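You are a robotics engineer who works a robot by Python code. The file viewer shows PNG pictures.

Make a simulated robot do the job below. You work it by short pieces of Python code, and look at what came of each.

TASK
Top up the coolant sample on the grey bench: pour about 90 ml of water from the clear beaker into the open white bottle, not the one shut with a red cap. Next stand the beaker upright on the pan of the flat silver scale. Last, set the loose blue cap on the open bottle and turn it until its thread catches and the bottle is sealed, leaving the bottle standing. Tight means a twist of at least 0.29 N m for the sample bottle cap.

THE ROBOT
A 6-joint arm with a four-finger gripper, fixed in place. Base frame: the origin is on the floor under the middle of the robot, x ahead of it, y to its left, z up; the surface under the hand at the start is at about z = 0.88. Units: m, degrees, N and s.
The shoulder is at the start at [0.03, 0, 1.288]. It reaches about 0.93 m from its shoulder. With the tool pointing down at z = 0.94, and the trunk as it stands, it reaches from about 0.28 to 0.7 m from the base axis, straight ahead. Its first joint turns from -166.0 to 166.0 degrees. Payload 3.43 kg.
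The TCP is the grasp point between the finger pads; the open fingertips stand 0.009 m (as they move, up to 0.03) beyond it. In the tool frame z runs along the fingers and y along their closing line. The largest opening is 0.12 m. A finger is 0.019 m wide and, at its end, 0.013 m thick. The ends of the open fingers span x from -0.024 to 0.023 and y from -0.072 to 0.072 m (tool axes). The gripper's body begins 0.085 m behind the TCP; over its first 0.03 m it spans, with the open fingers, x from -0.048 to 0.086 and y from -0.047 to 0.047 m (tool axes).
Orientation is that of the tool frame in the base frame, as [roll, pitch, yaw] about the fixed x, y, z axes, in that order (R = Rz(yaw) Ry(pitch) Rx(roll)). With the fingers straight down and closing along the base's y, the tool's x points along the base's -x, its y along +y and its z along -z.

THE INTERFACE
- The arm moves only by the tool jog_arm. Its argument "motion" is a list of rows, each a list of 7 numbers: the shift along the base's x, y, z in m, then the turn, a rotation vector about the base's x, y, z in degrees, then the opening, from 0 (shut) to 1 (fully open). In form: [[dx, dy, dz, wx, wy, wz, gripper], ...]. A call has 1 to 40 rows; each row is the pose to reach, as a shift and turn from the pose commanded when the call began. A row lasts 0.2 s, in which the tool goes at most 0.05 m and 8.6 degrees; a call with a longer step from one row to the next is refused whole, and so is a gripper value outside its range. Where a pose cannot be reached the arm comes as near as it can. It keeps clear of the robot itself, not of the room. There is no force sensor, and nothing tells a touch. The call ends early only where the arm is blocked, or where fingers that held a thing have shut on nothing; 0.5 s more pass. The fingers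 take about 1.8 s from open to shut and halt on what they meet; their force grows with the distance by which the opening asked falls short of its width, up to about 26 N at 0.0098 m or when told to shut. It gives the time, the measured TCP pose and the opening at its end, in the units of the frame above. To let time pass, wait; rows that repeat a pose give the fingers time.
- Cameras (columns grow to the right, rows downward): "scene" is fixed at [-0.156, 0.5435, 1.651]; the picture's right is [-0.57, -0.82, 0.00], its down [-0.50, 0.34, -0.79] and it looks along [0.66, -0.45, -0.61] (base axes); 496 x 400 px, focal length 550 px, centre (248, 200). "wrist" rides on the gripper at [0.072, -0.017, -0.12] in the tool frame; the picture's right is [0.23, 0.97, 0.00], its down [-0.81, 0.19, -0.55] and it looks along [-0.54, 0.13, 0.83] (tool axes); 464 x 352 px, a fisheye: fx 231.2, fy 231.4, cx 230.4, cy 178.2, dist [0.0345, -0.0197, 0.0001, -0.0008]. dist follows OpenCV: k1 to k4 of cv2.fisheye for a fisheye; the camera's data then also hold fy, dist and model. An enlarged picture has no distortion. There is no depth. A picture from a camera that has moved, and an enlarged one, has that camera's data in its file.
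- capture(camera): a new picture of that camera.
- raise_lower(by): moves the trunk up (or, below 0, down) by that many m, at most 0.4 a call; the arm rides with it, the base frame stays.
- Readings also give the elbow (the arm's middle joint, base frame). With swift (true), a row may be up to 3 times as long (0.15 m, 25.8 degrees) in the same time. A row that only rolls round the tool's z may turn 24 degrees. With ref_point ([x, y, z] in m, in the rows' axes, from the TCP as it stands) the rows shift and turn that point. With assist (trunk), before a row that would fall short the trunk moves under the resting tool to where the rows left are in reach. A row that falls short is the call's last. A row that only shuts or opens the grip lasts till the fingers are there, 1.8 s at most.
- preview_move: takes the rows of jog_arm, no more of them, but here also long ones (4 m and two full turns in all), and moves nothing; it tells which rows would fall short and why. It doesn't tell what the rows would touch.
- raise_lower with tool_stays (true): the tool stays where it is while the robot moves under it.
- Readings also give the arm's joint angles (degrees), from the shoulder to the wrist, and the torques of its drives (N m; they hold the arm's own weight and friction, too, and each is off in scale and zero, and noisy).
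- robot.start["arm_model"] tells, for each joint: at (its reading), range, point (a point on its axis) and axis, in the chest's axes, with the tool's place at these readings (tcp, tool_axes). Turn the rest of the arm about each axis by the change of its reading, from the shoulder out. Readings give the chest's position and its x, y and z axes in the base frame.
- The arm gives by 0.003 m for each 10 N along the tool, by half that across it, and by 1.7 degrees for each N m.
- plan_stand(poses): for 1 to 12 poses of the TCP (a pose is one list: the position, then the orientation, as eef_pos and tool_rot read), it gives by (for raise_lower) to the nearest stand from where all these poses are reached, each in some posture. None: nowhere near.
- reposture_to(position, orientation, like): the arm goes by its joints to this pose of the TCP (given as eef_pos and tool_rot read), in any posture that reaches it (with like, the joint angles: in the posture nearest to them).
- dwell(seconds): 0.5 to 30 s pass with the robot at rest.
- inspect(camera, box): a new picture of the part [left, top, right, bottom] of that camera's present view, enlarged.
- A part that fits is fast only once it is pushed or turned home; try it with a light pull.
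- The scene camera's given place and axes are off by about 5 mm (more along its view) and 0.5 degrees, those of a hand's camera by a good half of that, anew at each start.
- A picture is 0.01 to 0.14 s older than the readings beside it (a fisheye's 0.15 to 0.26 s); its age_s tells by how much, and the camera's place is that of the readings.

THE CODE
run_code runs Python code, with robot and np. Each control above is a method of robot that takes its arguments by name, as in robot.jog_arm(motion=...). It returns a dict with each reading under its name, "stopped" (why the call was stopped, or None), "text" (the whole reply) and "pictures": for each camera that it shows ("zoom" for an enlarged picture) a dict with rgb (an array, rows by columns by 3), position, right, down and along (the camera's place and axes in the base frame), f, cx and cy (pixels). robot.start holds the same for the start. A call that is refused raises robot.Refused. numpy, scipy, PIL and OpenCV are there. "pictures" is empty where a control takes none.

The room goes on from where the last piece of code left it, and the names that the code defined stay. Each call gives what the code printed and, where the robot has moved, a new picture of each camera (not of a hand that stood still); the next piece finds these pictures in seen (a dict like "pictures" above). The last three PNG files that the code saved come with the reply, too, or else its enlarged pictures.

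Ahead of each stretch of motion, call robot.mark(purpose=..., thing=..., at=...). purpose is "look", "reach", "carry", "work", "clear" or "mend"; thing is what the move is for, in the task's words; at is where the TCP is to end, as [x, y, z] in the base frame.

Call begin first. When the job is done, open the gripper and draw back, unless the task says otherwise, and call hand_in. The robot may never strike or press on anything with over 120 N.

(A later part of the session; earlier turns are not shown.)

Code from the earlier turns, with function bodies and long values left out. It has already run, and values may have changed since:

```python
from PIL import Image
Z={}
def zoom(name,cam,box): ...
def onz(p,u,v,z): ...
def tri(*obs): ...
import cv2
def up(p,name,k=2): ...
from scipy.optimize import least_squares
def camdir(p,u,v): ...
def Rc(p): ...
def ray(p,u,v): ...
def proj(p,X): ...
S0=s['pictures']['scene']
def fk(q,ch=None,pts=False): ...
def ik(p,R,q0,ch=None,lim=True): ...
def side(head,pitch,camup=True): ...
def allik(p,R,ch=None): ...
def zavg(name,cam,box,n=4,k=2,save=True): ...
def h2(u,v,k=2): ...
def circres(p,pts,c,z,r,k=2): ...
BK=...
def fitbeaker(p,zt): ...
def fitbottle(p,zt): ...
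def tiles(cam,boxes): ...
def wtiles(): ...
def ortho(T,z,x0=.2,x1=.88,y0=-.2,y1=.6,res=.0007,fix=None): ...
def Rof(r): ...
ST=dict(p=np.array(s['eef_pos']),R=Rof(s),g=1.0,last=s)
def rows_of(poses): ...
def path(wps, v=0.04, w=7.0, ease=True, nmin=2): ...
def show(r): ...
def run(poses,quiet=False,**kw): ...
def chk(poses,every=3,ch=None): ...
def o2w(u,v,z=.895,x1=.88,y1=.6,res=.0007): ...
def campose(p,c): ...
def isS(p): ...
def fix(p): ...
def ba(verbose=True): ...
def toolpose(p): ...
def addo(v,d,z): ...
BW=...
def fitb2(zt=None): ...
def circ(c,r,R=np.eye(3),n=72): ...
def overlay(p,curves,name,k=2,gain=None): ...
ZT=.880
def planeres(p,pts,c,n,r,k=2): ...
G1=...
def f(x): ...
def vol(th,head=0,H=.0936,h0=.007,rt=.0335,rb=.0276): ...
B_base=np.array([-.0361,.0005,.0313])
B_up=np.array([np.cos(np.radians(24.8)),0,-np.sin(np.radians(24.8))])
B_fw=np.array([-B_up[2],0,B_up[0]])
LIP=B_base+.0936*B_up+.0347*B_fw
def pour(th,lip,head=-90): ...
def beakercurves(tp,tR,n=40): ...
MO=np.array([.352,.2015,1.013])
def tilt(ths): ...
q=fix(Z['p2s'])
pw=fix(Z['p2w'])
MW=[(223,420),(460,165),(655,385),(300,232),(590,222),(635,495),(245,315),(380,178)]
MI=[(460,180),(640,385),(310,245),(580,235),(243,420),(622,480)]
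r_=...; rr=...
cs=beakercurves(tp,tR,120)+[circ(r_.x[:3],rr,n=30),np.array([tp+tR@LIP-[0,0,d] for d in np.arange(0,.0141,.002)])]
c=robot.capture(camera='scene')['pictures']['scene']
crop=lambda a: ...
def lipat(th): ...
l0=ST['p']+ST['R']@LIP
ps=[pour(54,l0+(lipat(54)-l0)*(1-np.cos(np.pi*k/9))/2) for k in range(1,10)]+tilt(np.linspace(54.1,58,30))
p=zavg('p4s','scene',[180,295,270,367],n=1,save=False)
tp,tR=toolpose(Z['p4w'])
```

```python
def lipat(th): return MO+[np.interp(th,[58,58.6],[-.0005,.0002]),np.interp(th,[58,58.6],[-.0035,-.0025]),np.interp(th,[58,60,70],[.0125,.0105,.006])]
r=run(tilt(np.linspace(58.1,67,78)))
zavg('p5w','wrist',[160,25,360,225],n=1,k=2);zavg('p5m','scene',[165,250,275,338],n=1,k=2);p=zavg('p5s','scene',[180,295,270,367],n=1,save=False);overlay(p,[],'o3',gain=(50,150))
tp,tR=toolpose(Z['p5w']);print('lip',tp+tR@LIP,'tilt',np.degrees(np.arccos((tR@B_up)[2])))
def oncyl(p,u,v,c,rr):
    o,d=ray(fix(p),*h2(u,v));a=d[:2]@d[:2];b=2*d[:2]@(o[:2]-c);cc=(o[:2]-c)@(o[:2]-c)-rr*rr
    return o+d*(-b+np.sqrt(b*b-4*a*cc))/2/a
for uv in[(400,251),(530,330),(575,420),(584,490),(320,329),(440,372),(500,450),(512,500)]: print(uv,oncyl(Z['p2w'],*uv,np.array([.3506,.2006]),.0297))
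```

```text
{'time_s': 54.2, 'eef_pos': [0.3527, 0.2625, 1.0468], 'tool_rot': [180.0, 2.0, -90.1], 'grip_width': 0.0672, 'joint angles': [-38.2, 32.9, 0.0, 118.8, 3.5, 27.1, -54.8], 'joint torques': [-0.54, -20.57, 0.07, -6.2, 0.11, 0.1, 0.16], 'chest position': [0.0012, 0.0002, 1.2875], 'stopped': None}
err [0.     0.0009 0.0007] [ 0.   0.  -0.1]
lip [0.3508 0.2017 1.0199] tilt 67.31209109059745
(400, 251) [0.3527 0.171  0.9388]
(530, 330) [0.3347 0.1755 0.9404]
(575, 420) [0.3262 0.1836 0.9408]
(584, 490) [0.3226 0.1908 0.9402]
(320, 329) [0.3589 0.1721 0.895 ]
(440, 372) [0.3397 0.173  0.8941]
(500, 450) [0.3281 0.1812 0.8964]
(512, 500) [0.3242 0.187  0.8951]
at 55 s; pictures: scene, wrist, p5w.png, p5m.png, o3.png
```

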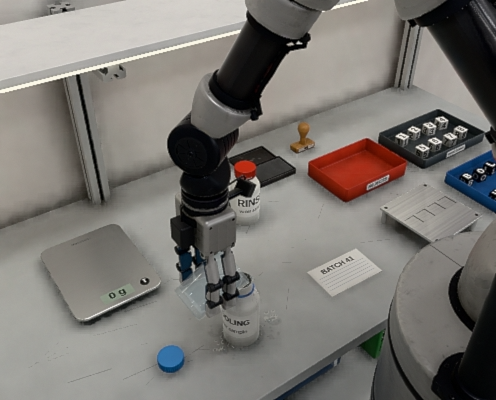

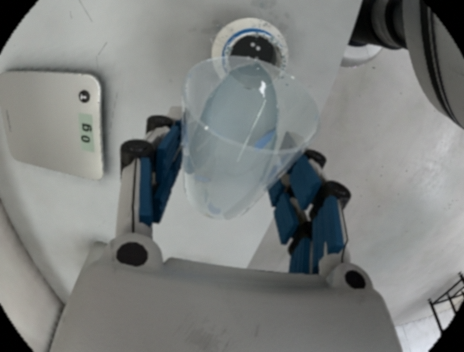

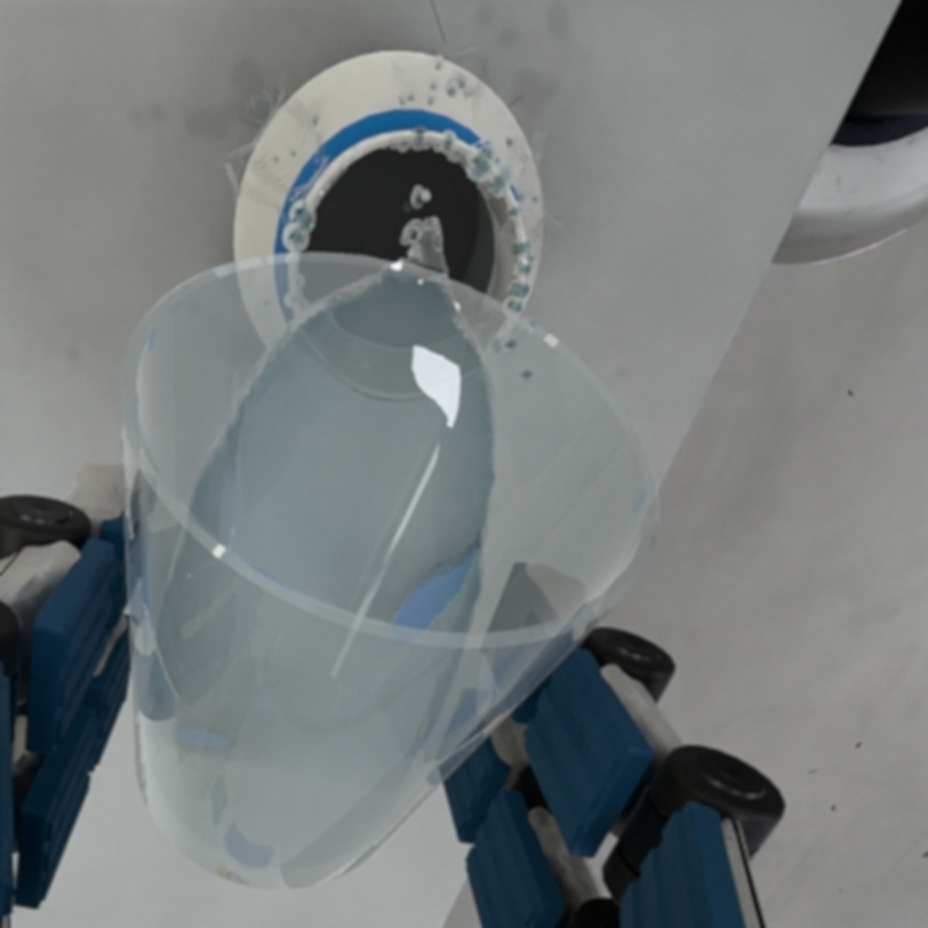

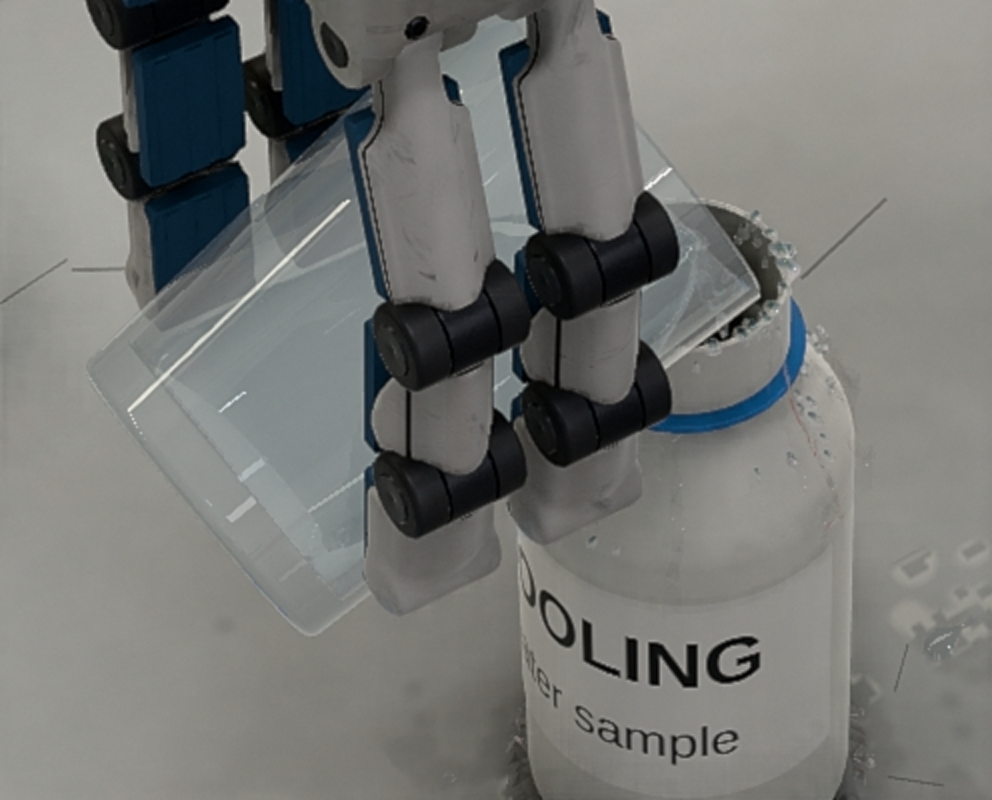

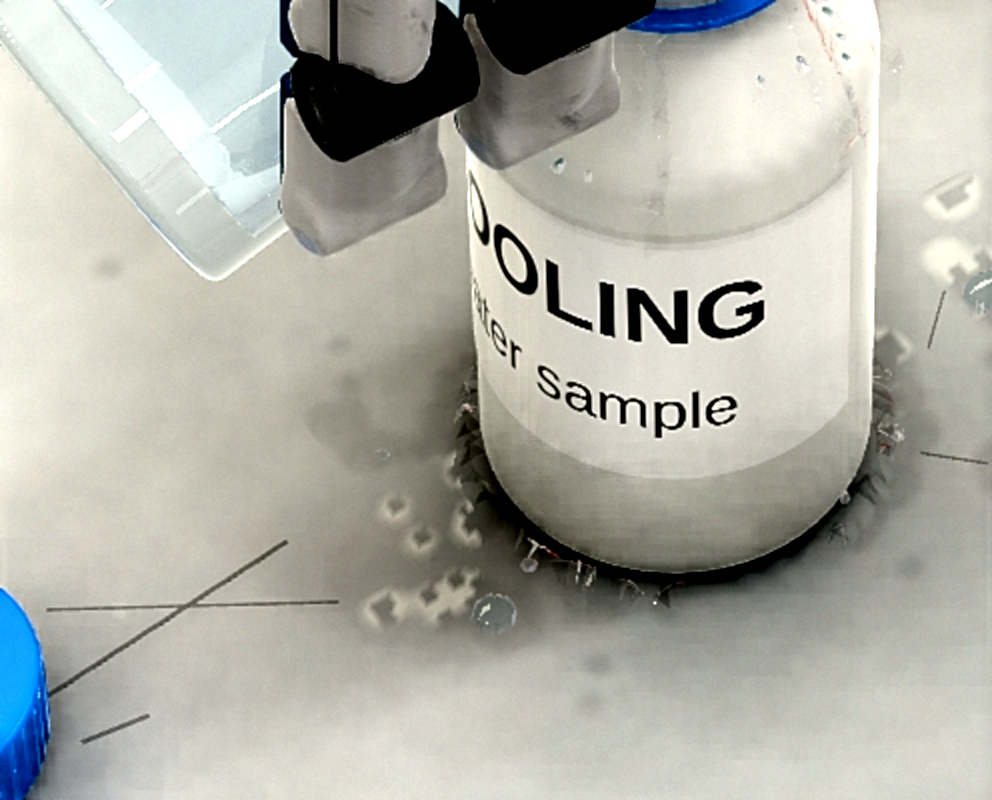

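```python
p=zavg('p6w','wrist',[160,25,360,225],n=2,save=False)
tp,tR=toolpose(p)
def waterline(tp,tR,head,n=90):
    Rb=tR@np.stack([B_fw,np.cross(B_up,B_fw),B_up],1);b=tp+tR@B_base
    zl=(b+Rb@[.0335,0,.0936])[2]+head;out=[]
    for a in np.linspace(0,2*np.pi,n):
        A=b+Rb@[.0276*np.cos(a),.0276*np.sin(a),.007];B=b+Rb@[.0335*np.cos(a),.0335*np.sin(a),.0936]
        t=(zl-A[2])/(B[2]-A[2])
        if 0<=t<=1: out.append(A+t*(B-A))
    c=b+Rb@[0,0,.007];x=(zl-c[2])/Rb[2,0]
    if abs(x)<.0276:
        w=np.sqrt(.0276**2-x*x);out+=[c+Rb@[x,y,0] for y in np.linspace(-w,w,12)]
    return np.array(out)
cs=[waterline(tp,tR,h) for h in(0,.003)]
overlay(p,cs,'o1',gain=(80,180))
q=zavg('p6m','scene',[165,255,255,328],n=2,save=False);overlay(q,cs+beakercurves(tp,tR),'o2',gain=(70,170))
q=zavg('p6s','scene',[185,275,305,372],n=2,save=False);overlay(q,[],'o3',gain=(50,170))
```

```text
at 58 s; pictures: o1.png, o2.png, o3.png
```

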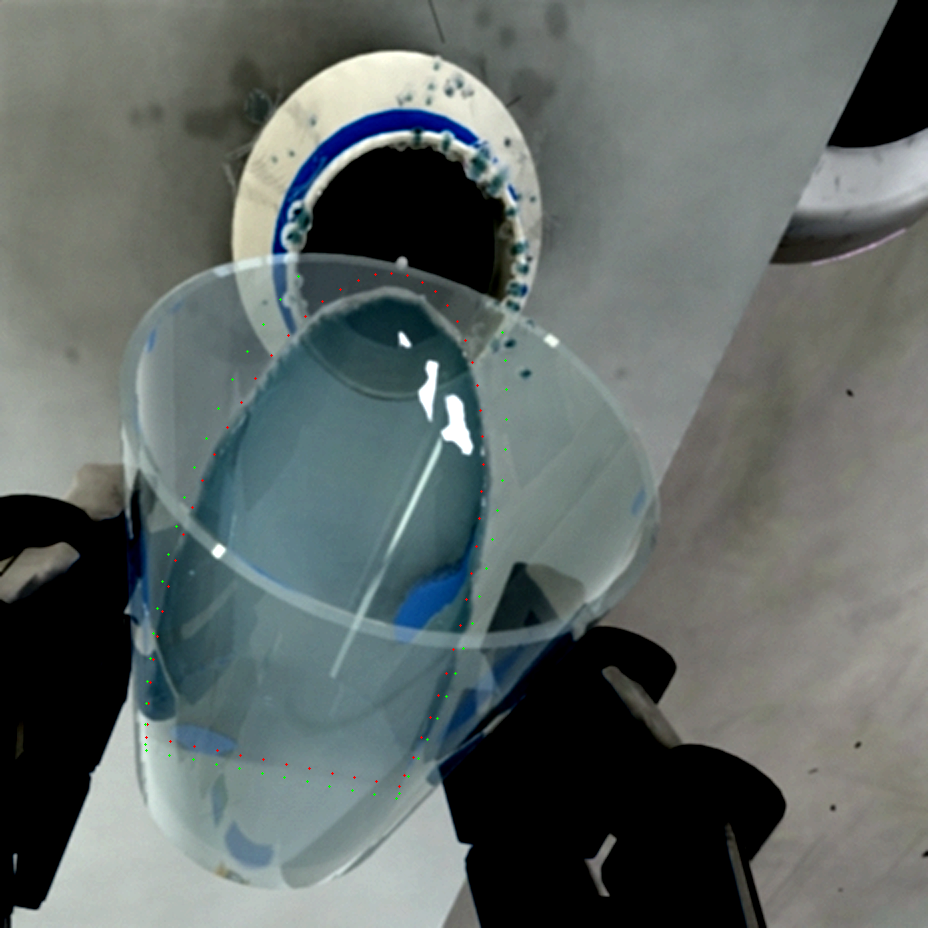

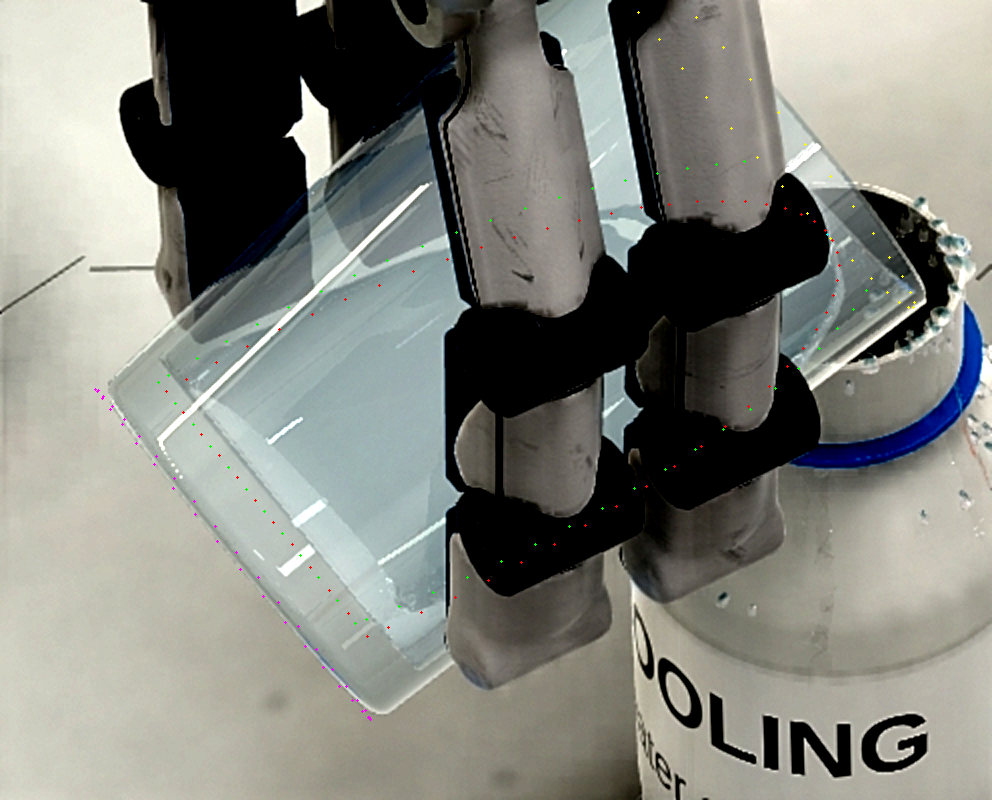

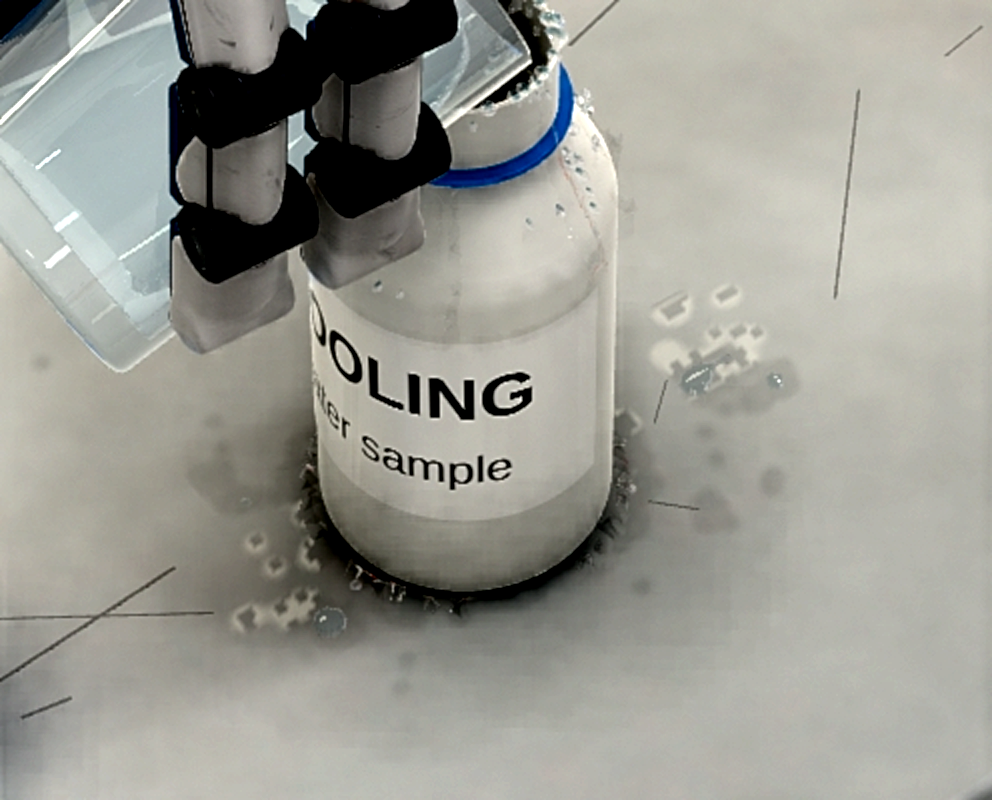

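```python
l0=ST['p']+ST['R']@LIP
l1=MO+[.0006,.002,.0055]
ps=[pour(67,l0+(l1-l0)*(1-np.cos(np.pi*k/6))/2) for k in range(1,7)]+[pour(t,l1) for t in np.linspace(67.08,69,24)]
r=run(ps)
robot.dwell(seconds=1.5)
p=zavg('p7w','wrist',[160,25,360,225],n=1,save=False)
tp,tR=toolpose(p);print('lip',tp+tR@LIP,'tilt',np.degrees(np.arccos((tR@B_up)[2])))
overlay(p,[waterline(tp,tR,h) for h in(0,.003)],'o1',gain=(80,180))
q=zavg('p7s','scene',[185,275,305,372],n=1,save=False);overlay(q,[],'o3',gain=(50,170))
```

```text
{'time_s': 64.4, 'eef_pos': [0.3533, 0.2662, 1.0472], 'tool_rot': [-180.0, 3.9, -90.1], 'grip_width': 0.0672, 'joint angles': [-37.6, 32.7, 0.0, 119.2, 7.0, 25.9, -58.5], 'joint torques': [-0.57, -19.66, 0.12, -6.37, 0.15, -0.02, 0.09], 'chest position': [0.0013, 0.0002, 1.2875], 'stopped': None}
err [0.0002 0.0011 0.0008] [-0.1     0.0001 -0.1   ]
lip [0.3527 0.2034 1.0191] tilt 68.99167826707941
at 67 s; pictures: scene, wrist, o1.png, o3.png
```

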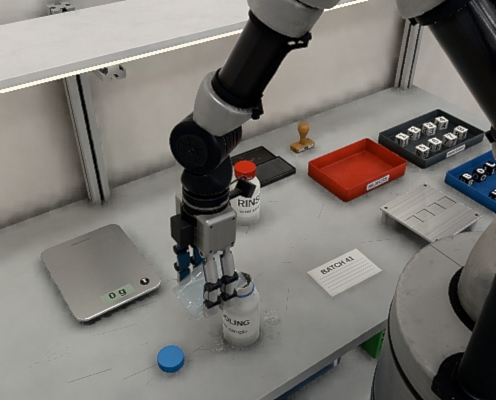

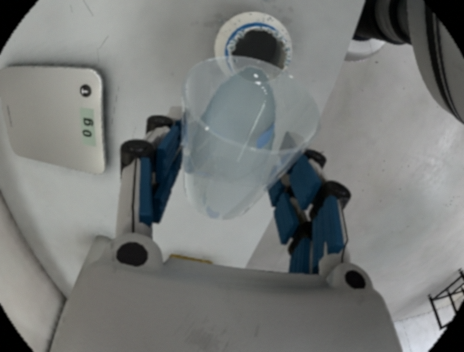

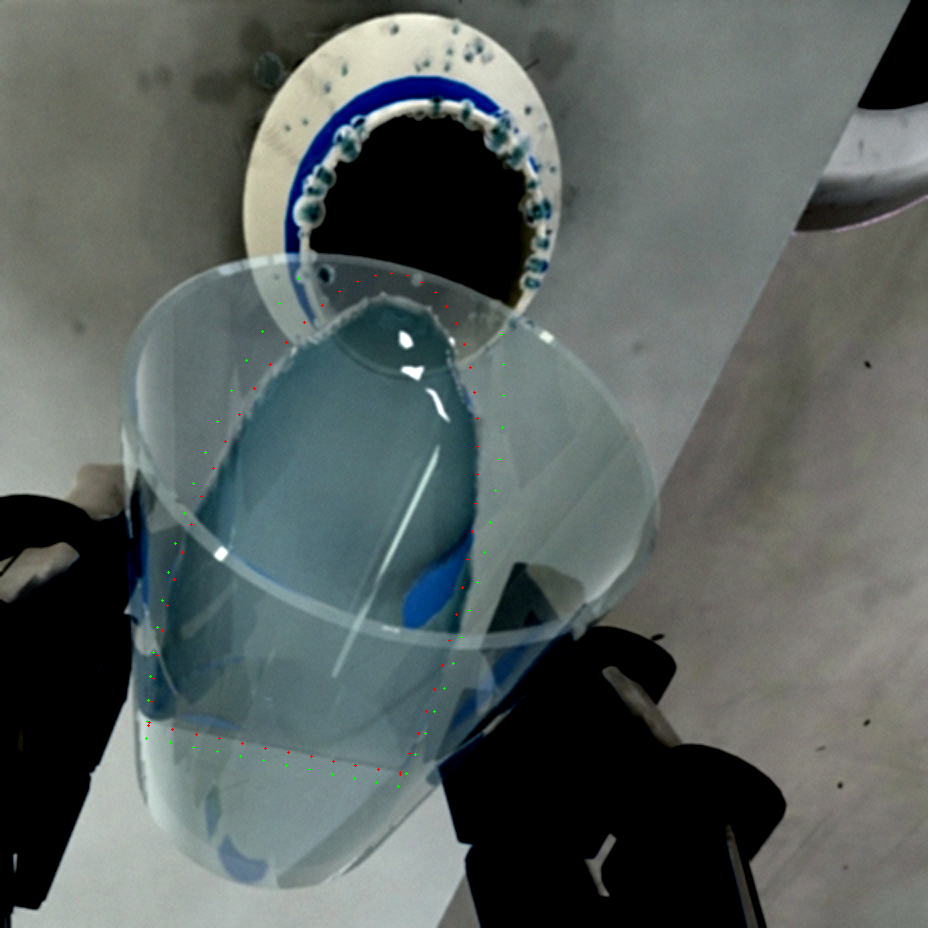

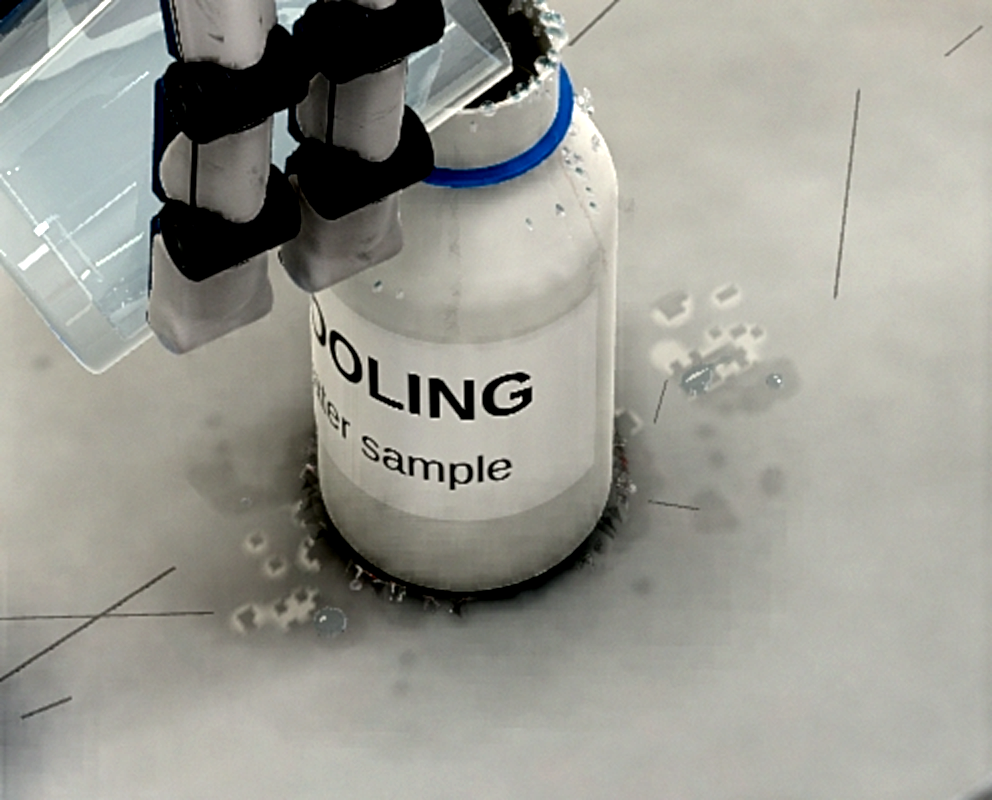

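```python
q=fix(Z['scale']);print([onz(q,u,v,.897) for u,v in[(42,150),(285,47),(442,235),(175,368)]])
RS=side(-15,25);SC=np.array([.638,.344,.897])
tgS=SC-RS@B_base;print(tgS)
ps=path([pour(58,MO+[0,.004,.02]),([.365,.285,1.056],side(-86,62),.4),([.46,.325,1.04],side(-55,36),.4),([.60,.347,.99],side(-20,25),.4),(tgS+[0,0,.015],RS,.4)],v=.03,w=4.5)
chk(ps,3)
for p_,R_,g in ps[:12]:
    Rb=R_@np.stack([B_fw,np.cross(B_up,B_fw),B_up],1);b=p_+R_@B_base
    P=np.vstack([circ(b+Rb[:,2]*h,.0296+.0063*h/.0936,Rb) for h in np.linspace(0,.0936,40)])
    rr=np.linalg.norm(P[:,:2]-MO[:2],axis=1)-np.interp(P[:,2],[.965,.993],[.031,.022]);print(round(float(np.hypot(np.maximum(rr,0),np.maximum(P[:,2]-1.010,0)).min()),4),end=' ')
pv=robot.preview_move(motion=rows_of(ps))['text'];print(pv)
if 'every row' in pv:
    robot.mark(purpose='carry',thing='clear beaker onto the pan of the flat silver scale',at=tgS.tolist())
    r=run(ps);zavg('g3','wrist',[130,10,380,260],n=1,k=2);zavg('s3','scene',[30,190,175,330],n=1,k=2)
```

```text
[array([0.7281, 0.4252, 0.897 ]), array([0.7336, 0.2668, 0.897 ]), array([0.5286, 0.2629, 0.897 ]), array([0.5234, 0.423 , 0.897 ])]
[0.6255 0.3479 0.9429]
0 [0.353 0.266 1.047] [-38.  33.   0. 119.   5.  27. -56.] 0.0 elbow [0.21 0.14 1.56] wrist [0.35 0.25 1.29] z [ 0.    0.05 -1.  ]
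3 [0.353 0.273 1.049] [-44.  37.   0. 111. -11.  40. -38.] 0.0 elbow [0.2  0.17 1.55] wrist [0.35 0.31 1.29] z [ 0.   -0.16 -0.99]
6 [0.36  0.281 1.055] [-49.  43.   0. 100. -19.  55. -30.] 0.0 elbow [0.21 0.2  1.52] wrist [0.35 0.38 1.28] z [ 0.02 -0.38 -0.92]
9 [0.375 0.292 1.055] [-53.  49.   0.  91. -26.  65. -30.] 0.0 elbow [0.21 0.23 1.49] wrist [0.35 0.42 1.26] z [ 0.11 -0.53 -0.84]
12 [0.404 0.306 1.051] [-56.  55.   0.  84. -36.  71. -33.] 0.0 elbow [0.21 0.26 1.46] wrist [0.34 0.46 1.24] z [ 0.25 -0.61 -0.75]
15 [0.442 0.32  1.044] [-57.  62.   0.  76. -46.  75. -37.] 0.0 elbow [0.21 0.28 1.42] wrist [0.34 0.48 1.2 ] z [ 0.4  -0.66 -0.64]
18 [0.484 0.331 1.035] [-57.  66.   0.  74. -57.  73. -40.] 0.0 elbow [0.22 0.28 1.4 ] wrist [0.34 0.48 1.17] z [ 0.56 -0.61 -0.56]
21 [0.534 0.34  1.021] [-55.  68.   0.  75. -71.  66. -40.] 0.0 elbow [0.23 0.28 1.38] wrist [0.36 0.46 1.14] z [ 0.71 -0.5  -0.5 ]
24 [0.589 0.346 0.996] [-51.  73.   0.  75. -89.  60. -37.] 0.0 elbow [0.25 0.27 1.36] wrist [0.38 0.43 1.1 ] z [ 0.83 -0.34 -0.43]
27 [0.625 0.348 0.958] [ -47.   78.    0.   71. -100.   54.  -34.] 0.0 elbow [0.27 0.26 1.32] wrist [0.41 0.41 1.06] z [ 0.88 -0.23 -0.42]
0.0023 0.0049 0.0088 0.0129 0.0175 0.0222 0.0267 0.0307 0.0344 0.0391 0.045 0.0523 every row is in reach
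{'time_s': 72.8, 'eef_pos': [0.6225, 0.3488, 0.958], 'tool_rot': [-179.9, -65.1, -15.1], 'grip_width': 0.0672, 'joint angles': [-47.3, 78.1, 0.0, 71.2, -100.4, 54.7, -33.6], 'joint torques': [-0.46, -29.11, -0.03, -7.82, -0.94, 1.88, 0.09], 'chest position': [0.0012, 0.0003, 1.2875], 'stopped': None}
err [-0.003   0.0009  0.0001] [ 0.0148 -0.1075 -0.0093]
at 73 s; pictures: scene, wrist, g3.png, s3.png
```

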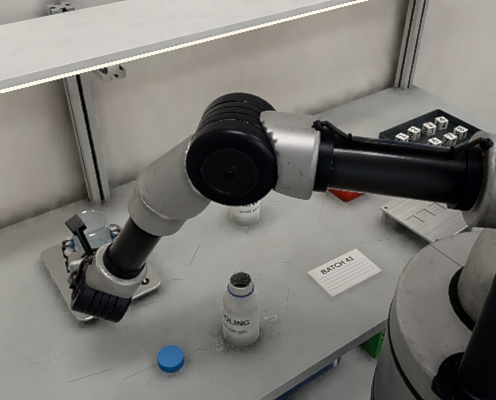

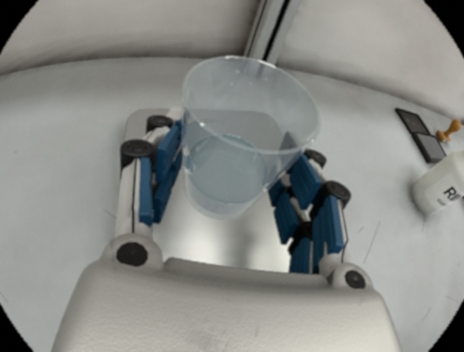

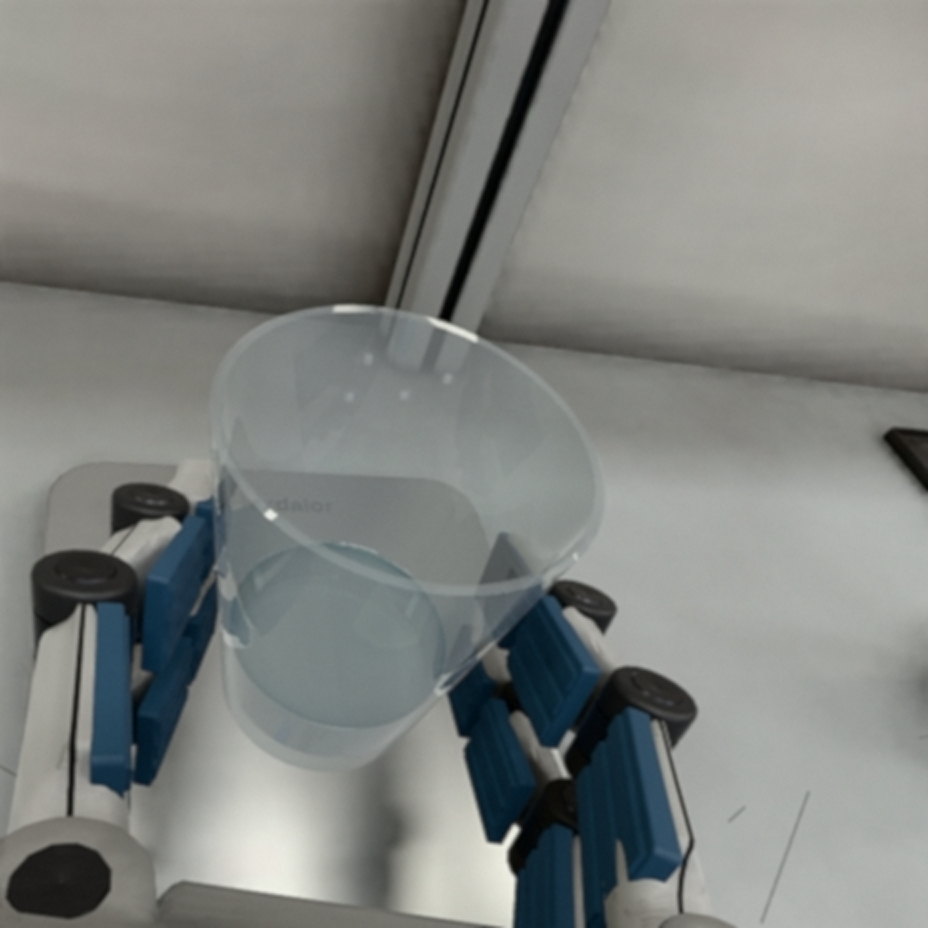

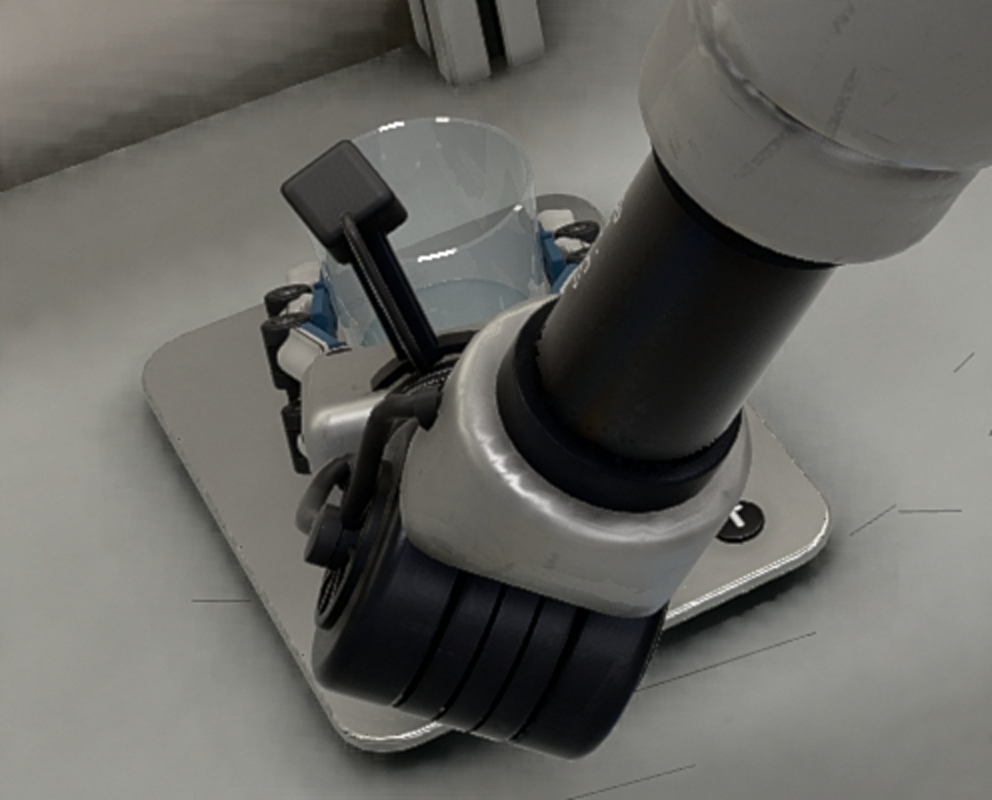

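```python
p=zavg('g4','wrist',[130,10,380,260],n=2,save=False);tp,tR=toolpose(p);b=tp+tR@B_base;print(b)
pts=[(229,622),(320,541),(445,650),(350,728),(270,698),(400,567),(255,565),(425,704)]
pg=fix(Z['g3']);b3=toolpose(Z['g3'])[0]+tR@B_base
rin=lambda h:.0276+(.0335-.0276)*(h-.007)/(.0936-.007)
r_=least_squares(lambda x:np.r_[circres(pg,pts,b3[:2]+x[1:],b3[2]+x[0],rin(x[0])),x[1:]*2],[.025,0,0],x_scale=.001);h=r_.x[0];print(r_.x,r_.fun*1000)
V=lambda a,b:np.pi*(b-a)*(rin(a)**2+rin(a)*rin(b)+rin(b)**2)/3*1e6
print('poured',V(h,.0572),'left',V(.007,h))
overlay(p,[circ(b+[0,0,h],rin(h),n=40)],'o1',gain=(90,190))
print('Hr',tri((fix(Z['g3']),*h2(332,507)),(fix(Z['w2']),207,341),(fix(Z['scale']),211,93)))
```

```text
[0.6347 0.343  0.912 ]
[ 0.0299  0.0002 -0.0001] [-0.3387  0.1314 -0.5484 -0.4758 -0.7598 -0.305  -0.1084  0.4184  0.3172 -0.2532]
poured 77.78782004248242 left 57.84946488031817
Hr (array([0.7254, 0.322 , 0.8917]), [0.0004, 0.001, 0.0009])
at 73 s; pictures: o1.png
```

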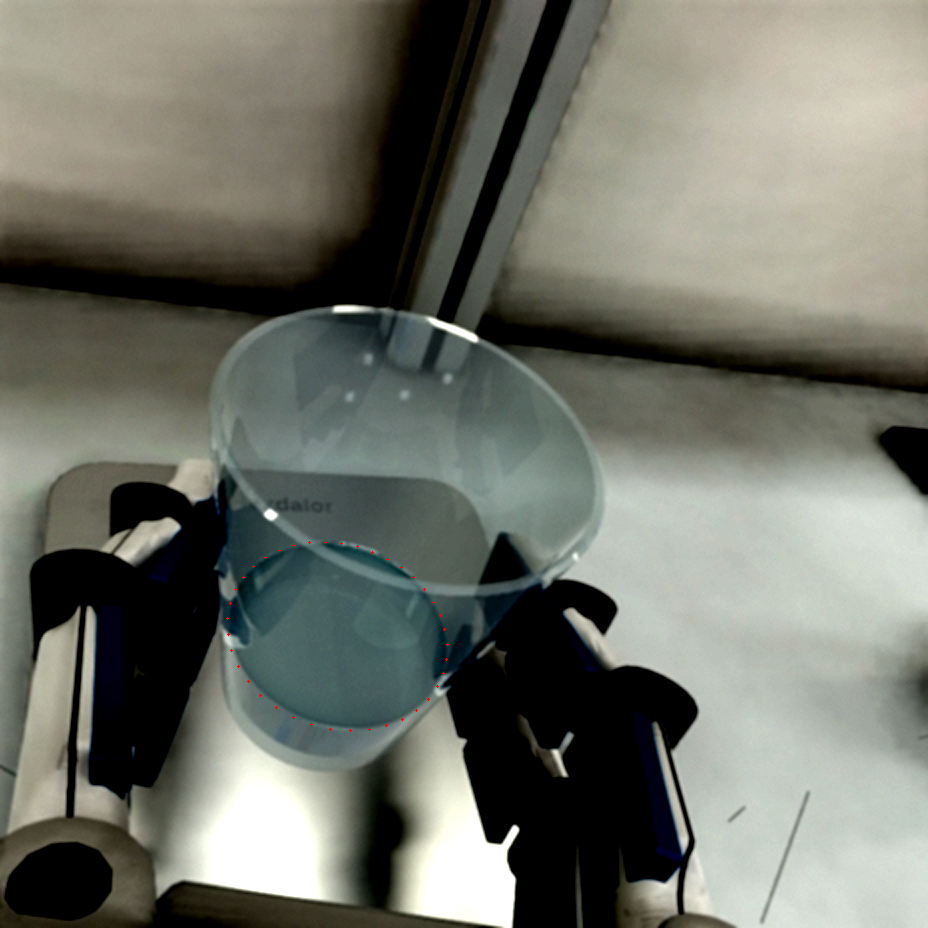

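```python
p=zavg('g5','wrist',[175,120,280,225],n=3,save=False);overlay(p,[],'o1',gain=(90,190))
q=zavg('s5','scene',[52,197,134,263],n=3,save=False);overlay(q,[],'o2',k=2,gain=(60,170))
overlay(Z['g1'],[],'o3',gain=(80,180))
```

```text
at 73 s; pictures: o1.png, o2.png, o3.png
```

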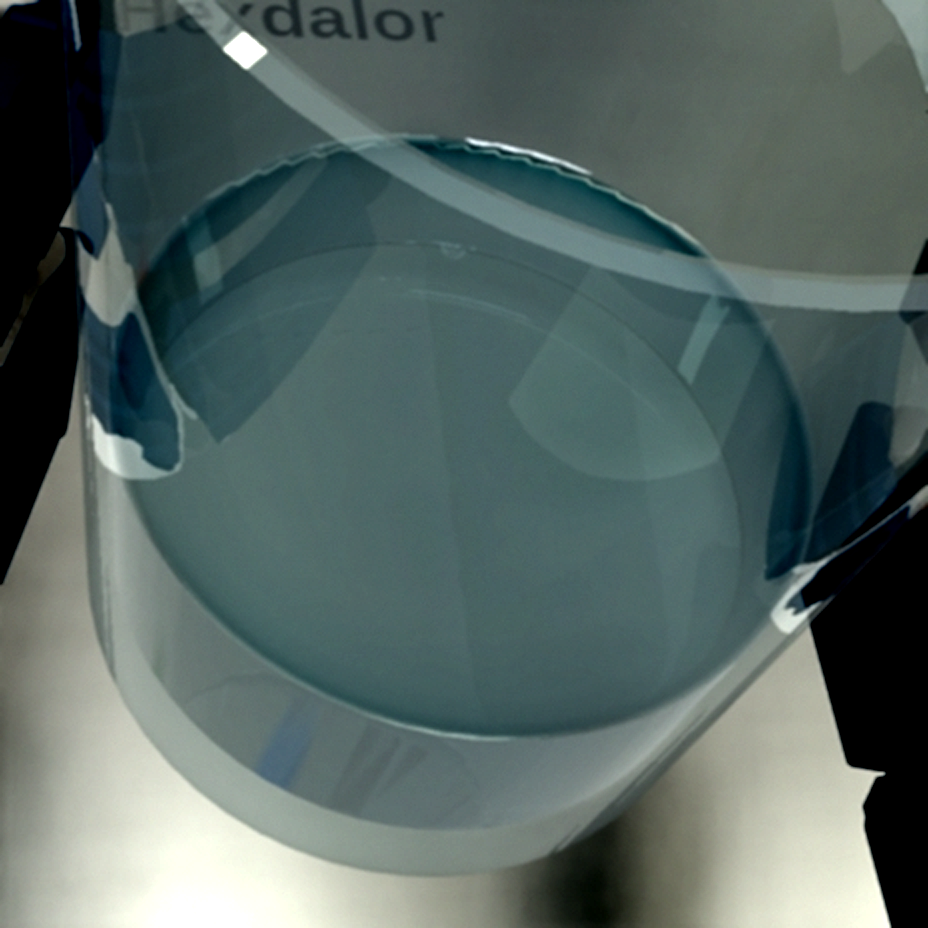

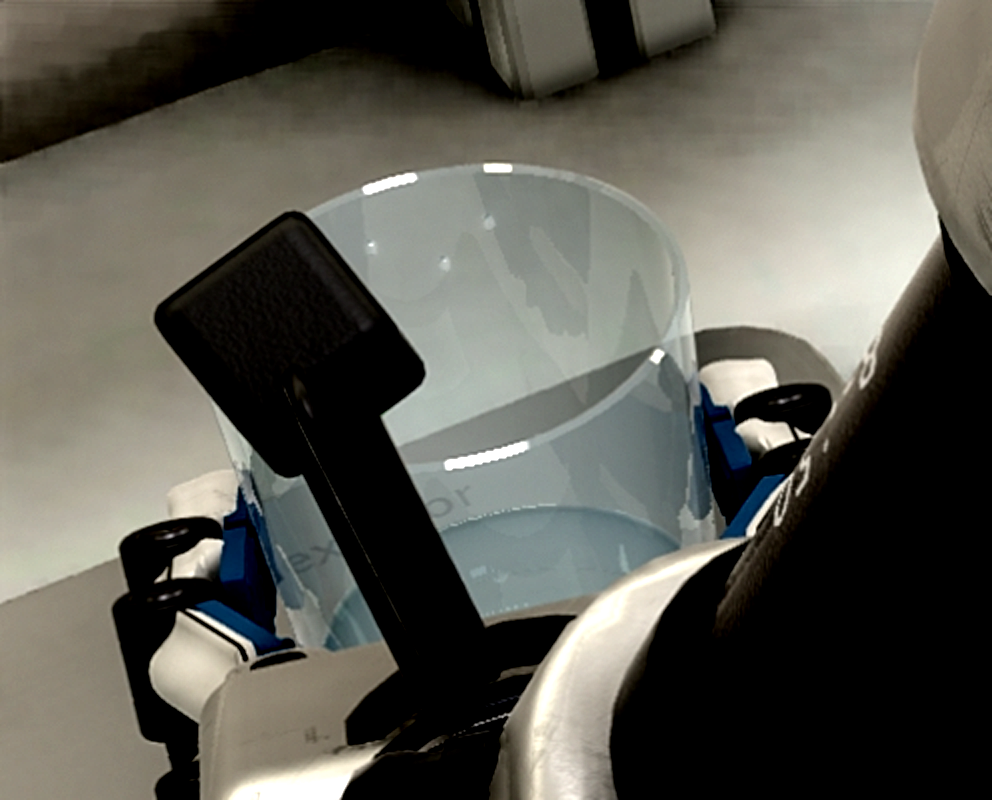

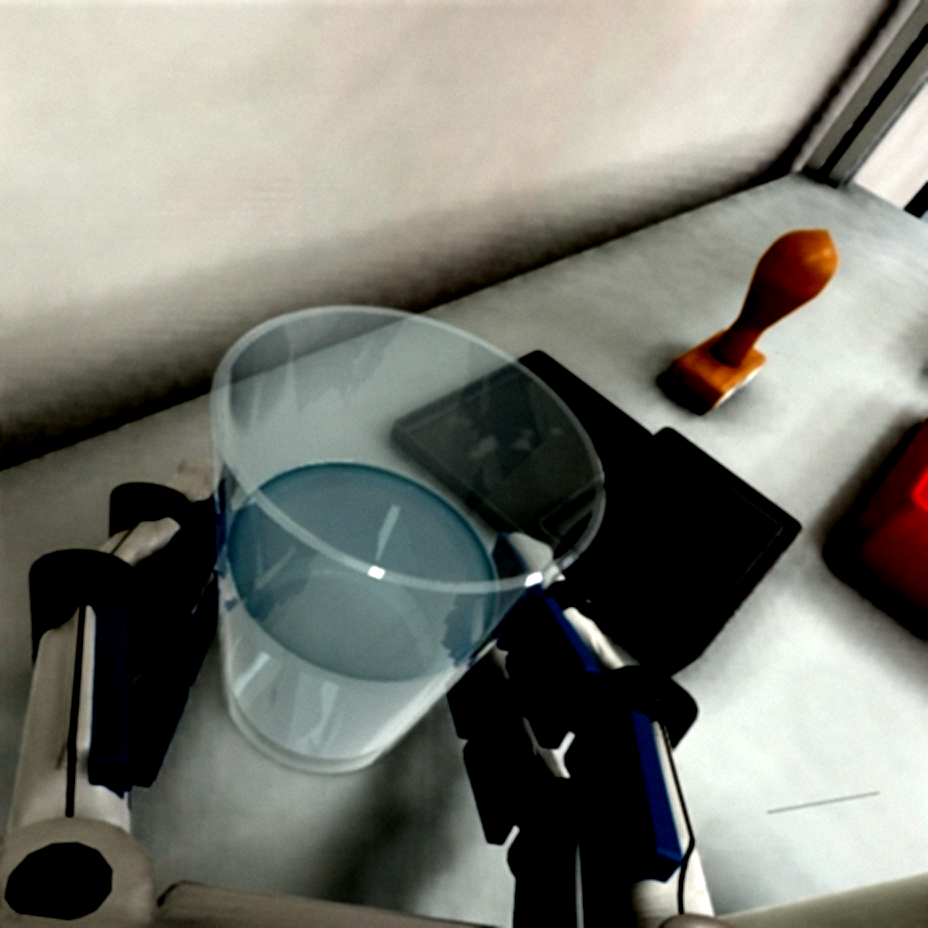

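```python
G5=dict(wat2=[(420,136),(250,178),(150,268),(600,180),(700,247),(790,390),(811,500),(700,688),(600,729),(500,738),(400,724),(280,668),(180,578),(130,490)],
 wb=[(440,830),(330,808),(250,765),(190,712),(560,808),(620,775)],ob=[(440,877),(300,851),(200,790),(130,712),(550,855)],rim=[(300,110),(500,230),(700,295),(850,312)],rin=[(300,73),(500,196),(850,277)])
G4=dict(rim=[(210,400),(340,305),(606,497),(462,593),(240,333),(500,351),(575,413),(577,560)])
S5=dict(rim=[(500,163),(400,174),(600,177),(660,218),(690,290),(660,367),(600,415),(540,445),(430,472),(320,204)],wat2=[(560,505),(480,516),(630,517),(675,541),(340,610),(327,640)])
sets=[('beaker6',BK,0,1),('bw',BW,1,2),('g1',{k:G1[k] for k in('rim','wat')},2,2),('g5',G5,3,3),('g4',G4,3,2),('s5',S5,4,1)]
b0=np.array([[.7527,.0235,.88],[.7527,.0253,.881],[.7523,.0221,.8805],[.6347,.343,.912],[.6347,.343,.912]])
FX={n:fix(Z[n]) for n,*_ in sets}
def f(x):
    g=dict(rim=(x[0],x[1]),rin=(x[0],x[2]),ob=(0,x[3]),wb=(x[4],x[5]),wat=(x[6],x[7]),wat2=(x[8],x[9]));o=[]
    for n,B,i,w in sets:
        b=b0[i]+x[10+3*i:13+3*i]
        for k,pts in B.items(): o+=list(w*np.array(circres(FX[n],pts,b[:2],b[2]+g[k][0],g[k][1])))
    sl=(x[7]-x[9])/(x[6]-x[8])
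    return np.r_[o,x[10:]*.25,3*(x[5]-(x[9]+sl*(x[4]-x[8])))]
r_=least_squares(f,np.r_[.0936,.0359,.0335,.0296,.007,.0276,.057,.031,.03,.029,np.zeros(15)],x_scale=.001);x=r_.x
print(x[:10]*1000);print(x[10:].reshape(-1,3)*1000,np.std(r_.fun)*1000)
fr=lambda h1,r1,h2_,r2:np.pi*(h1-h2_)*(r1*r1+r1*r2+r2*r2)/3*1e6
print('poured',fr(*x[6:10]),'left',fr(x[8],x[9],x[4],x[5]))
for th in(69,70,71,72): print(th,[round(float(vol(th,h,x[0],x[4],x[2],x[5])),1) for h in(0,.001,.002,.003)])
```

```text
[93.8243 36.1957 34.0005 29.4199  7.35   27.7058 57.608  31.0051 29.5168 29.1829]
[[ 0.3038 -1.053   0.4889]
 [ 1.1002 -0.355  -0.4645]
 [ 0.7436 -0.3591 -0.9846]
 [ 1.0573 -0.8436 -1.1765]
 [-2.1672  0.1777  0.4225]] 0.6224829907353843
poured 79.94892641763008 left 56.35628675648896
69 [44.2, 48.5, 53.0, 57.7]
70 [40.3, 44.6, 49.0, 53.5]
71 [36.6, 40.7, 45.0, 49.5]
72 [33.0, 37.0, 41.2, 45.5]
at 73 s; pictures: none, as the robot has not moved
```

```python
GX=x[:10].copy();dB=x[19:22]
tp,tR=toolpose(Z['g4']);B2=tR.T@(b0[3]+dB-tp);print(B2,B_base)
def headfit(p,pts):
    tp,tR=toolpose(p);Rb=tR@np.stack([B_fw,np.cross(B_up,B_fw),B_up],1);b=tp+tR@B2;q=fix(p)
    rw=lambda h:GX[9]+(GX[7]-GX[9])/(GX[6]-GX[8])*(h-GX[8])
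    zl=(b+Rb@[rw(GX[0]),0,GX[0]])[2];th=np.degrees(np.arccos(Rb[2,2]))
    def f(x):
        o=[]
        for u,v in pts:
            X=Rb.T@(onz(q,*h2(u,v),zl+x[0])-b);o.append(max(np.hypot(X[0],X[1])-rw(X[2]),GX[4]-X[2])+x[1])
        return o
    r=least_squares(f,[-.003,0],x_scale=.001)
    print('tilt',round(th,1),'head,shrink',r.x*1000,'res',(np.array(r.fun)*1000).round(1),'vol',vol(th,r.x[0],GX[0],GX[4],rw(GX[0]),GX[5]))
headfit(Z['g2'],[(365,394),(480,465),(498,545),(360,721),(270,675),(228,560),(290,428),(440,690),(440,417)])
headfit(Z['p6w'],[(385,288),(320,311),(250,405),(205,490),(450,330),(480,400),(489,490),(470,600),(175,570),(250,757),(330,772)])
headfit(Z['p7w'],[(385,295),(320,330),(250,412),(205,505),(450,335),(476,410),(478,500),(465,600),(178,580),(250,742),(330,760)])
overlay(Z['g2'],[],'o1',gain=(90,190));overlay(Z['p7w'],[],'o2',gain=(80,180))
```

```text
[-0.0367  0.0011  0.033 ] [-0.0361  0.0005  0.0313]
tilt 35.3 head,shrink [-12.4912   0.0792] res [-0.3  0.2  0.4  0.1 -1.1  0.2 -0.4  1.2 -0.2] vol 129.38690830984353
tilt 67.3 head,shrink [0.8616 0.6577] res [-0.6 -0.2 -0.6 -0.2 -0.7 -0.1  0.8  0.6  0.3  0.5  0.4] vol 56.12813281920546
tilt 69.0 head,shrink [0.5715 0.6501] res [-0.6 -0.8 -0.3 -0.2 -0.5  0.1  0.4  1.   0.2  0.1  0.7] vol 47.94777205659507
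at 73 s; pictures: o1.png, o2.png
```

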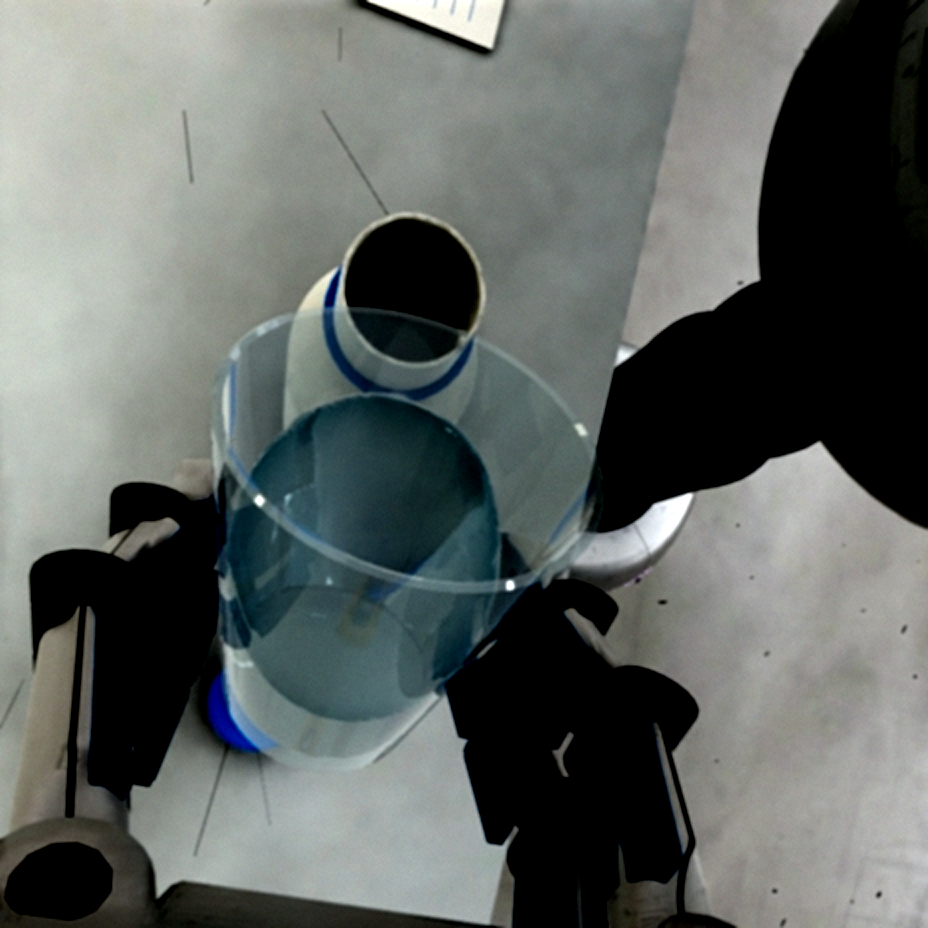

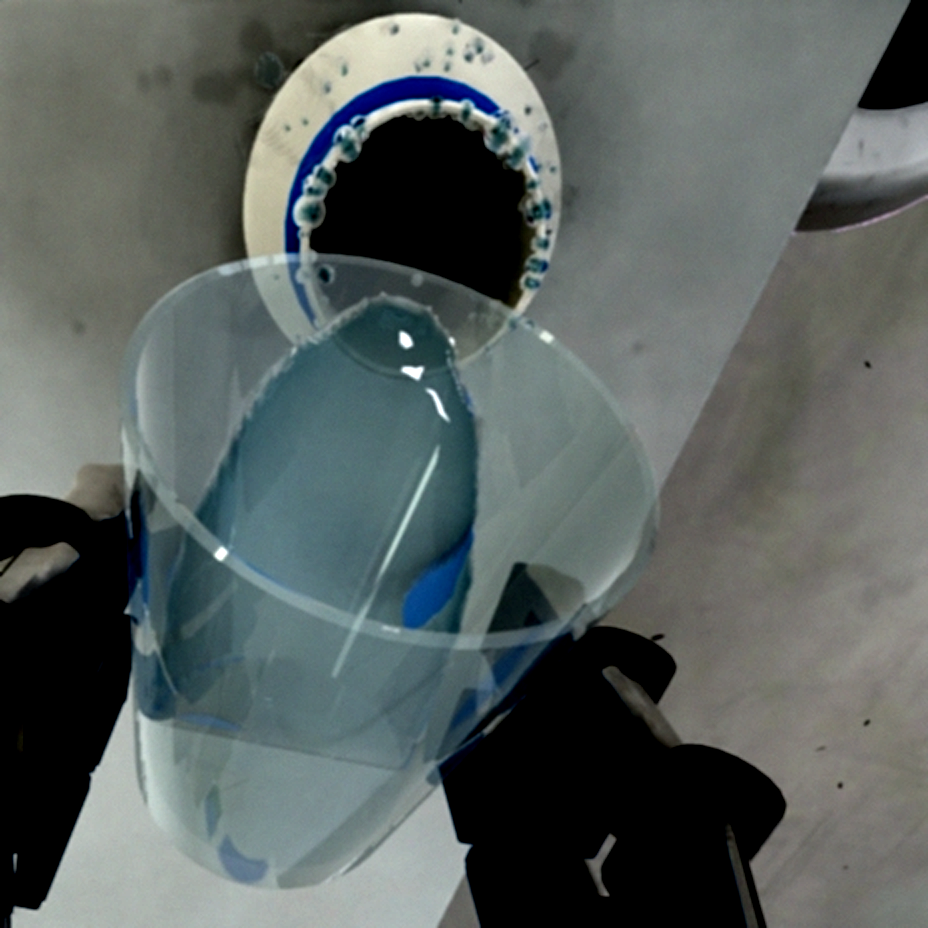

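```python
l1=MO+[.0002,.0033,.0053]
ps=path([([.60,.347,.99],side(-20,25),.4),([.46,.325,1.04],side(-55,36),.4),([.365,.285,1.056],side(-86,62),.4),pour(56,MO+[0,.005,.02])],v=.03,w=4.5)
ps=ps[:-1]+[pour(t,l1+[0,0,np.interp(t,[56,66],[.0147,.002])]) for t in(57,58.6,60,61.2,62.2,63,63.7,64.3,64.8,65.2,65.5,65.75,65.9,66)]
pv=robot.preview_move(motion=rows_of(ps[:40]))['text'];print(len(ps),pv)
robot.mark(purpose='mend',thing='pour the missing 11 ml from the clear beaker into the open white bottle',at=pour(71.8,l1)[0].tolist())
r=run(ps)
p=zavg('p8w','wrist',[160,25,360,225],n=1,save=False)
tp,tR=toolpose(p);print('lip',tp+tR@LIP,'tilt',np.degrees(np.arccos((tR@B_up)[2])))
overlay(p,[],'o1',gain=(80,180))
```

```text
38 every row is in reach
{'time_s': 80.7, 'eef_pos': [0.3545, 0.2686, 1.0447], 'tool_rot': [179.9, 0.8, -90.1], 'grip_width': 0.0672, 'joint angles': [-39.2, 33.8, 0.0, 117.1, 1.7, 28.7, -52.1], 'joint torques': [-0.24, -20.58, 0.12, -6.58, 0.19, 0.11, 0.08], 'chest position': [0.0013, 0.0001, 1.2875], 'stopped': None}
err [ 0.0018  0.0008 -0.0002] [-0.1999  0.1002 -0.0984]
lip [0.3519 0.2046 1.0202] tilt 66.151576247271
at 81 s; pictures: scene, wrist, o1.png
```

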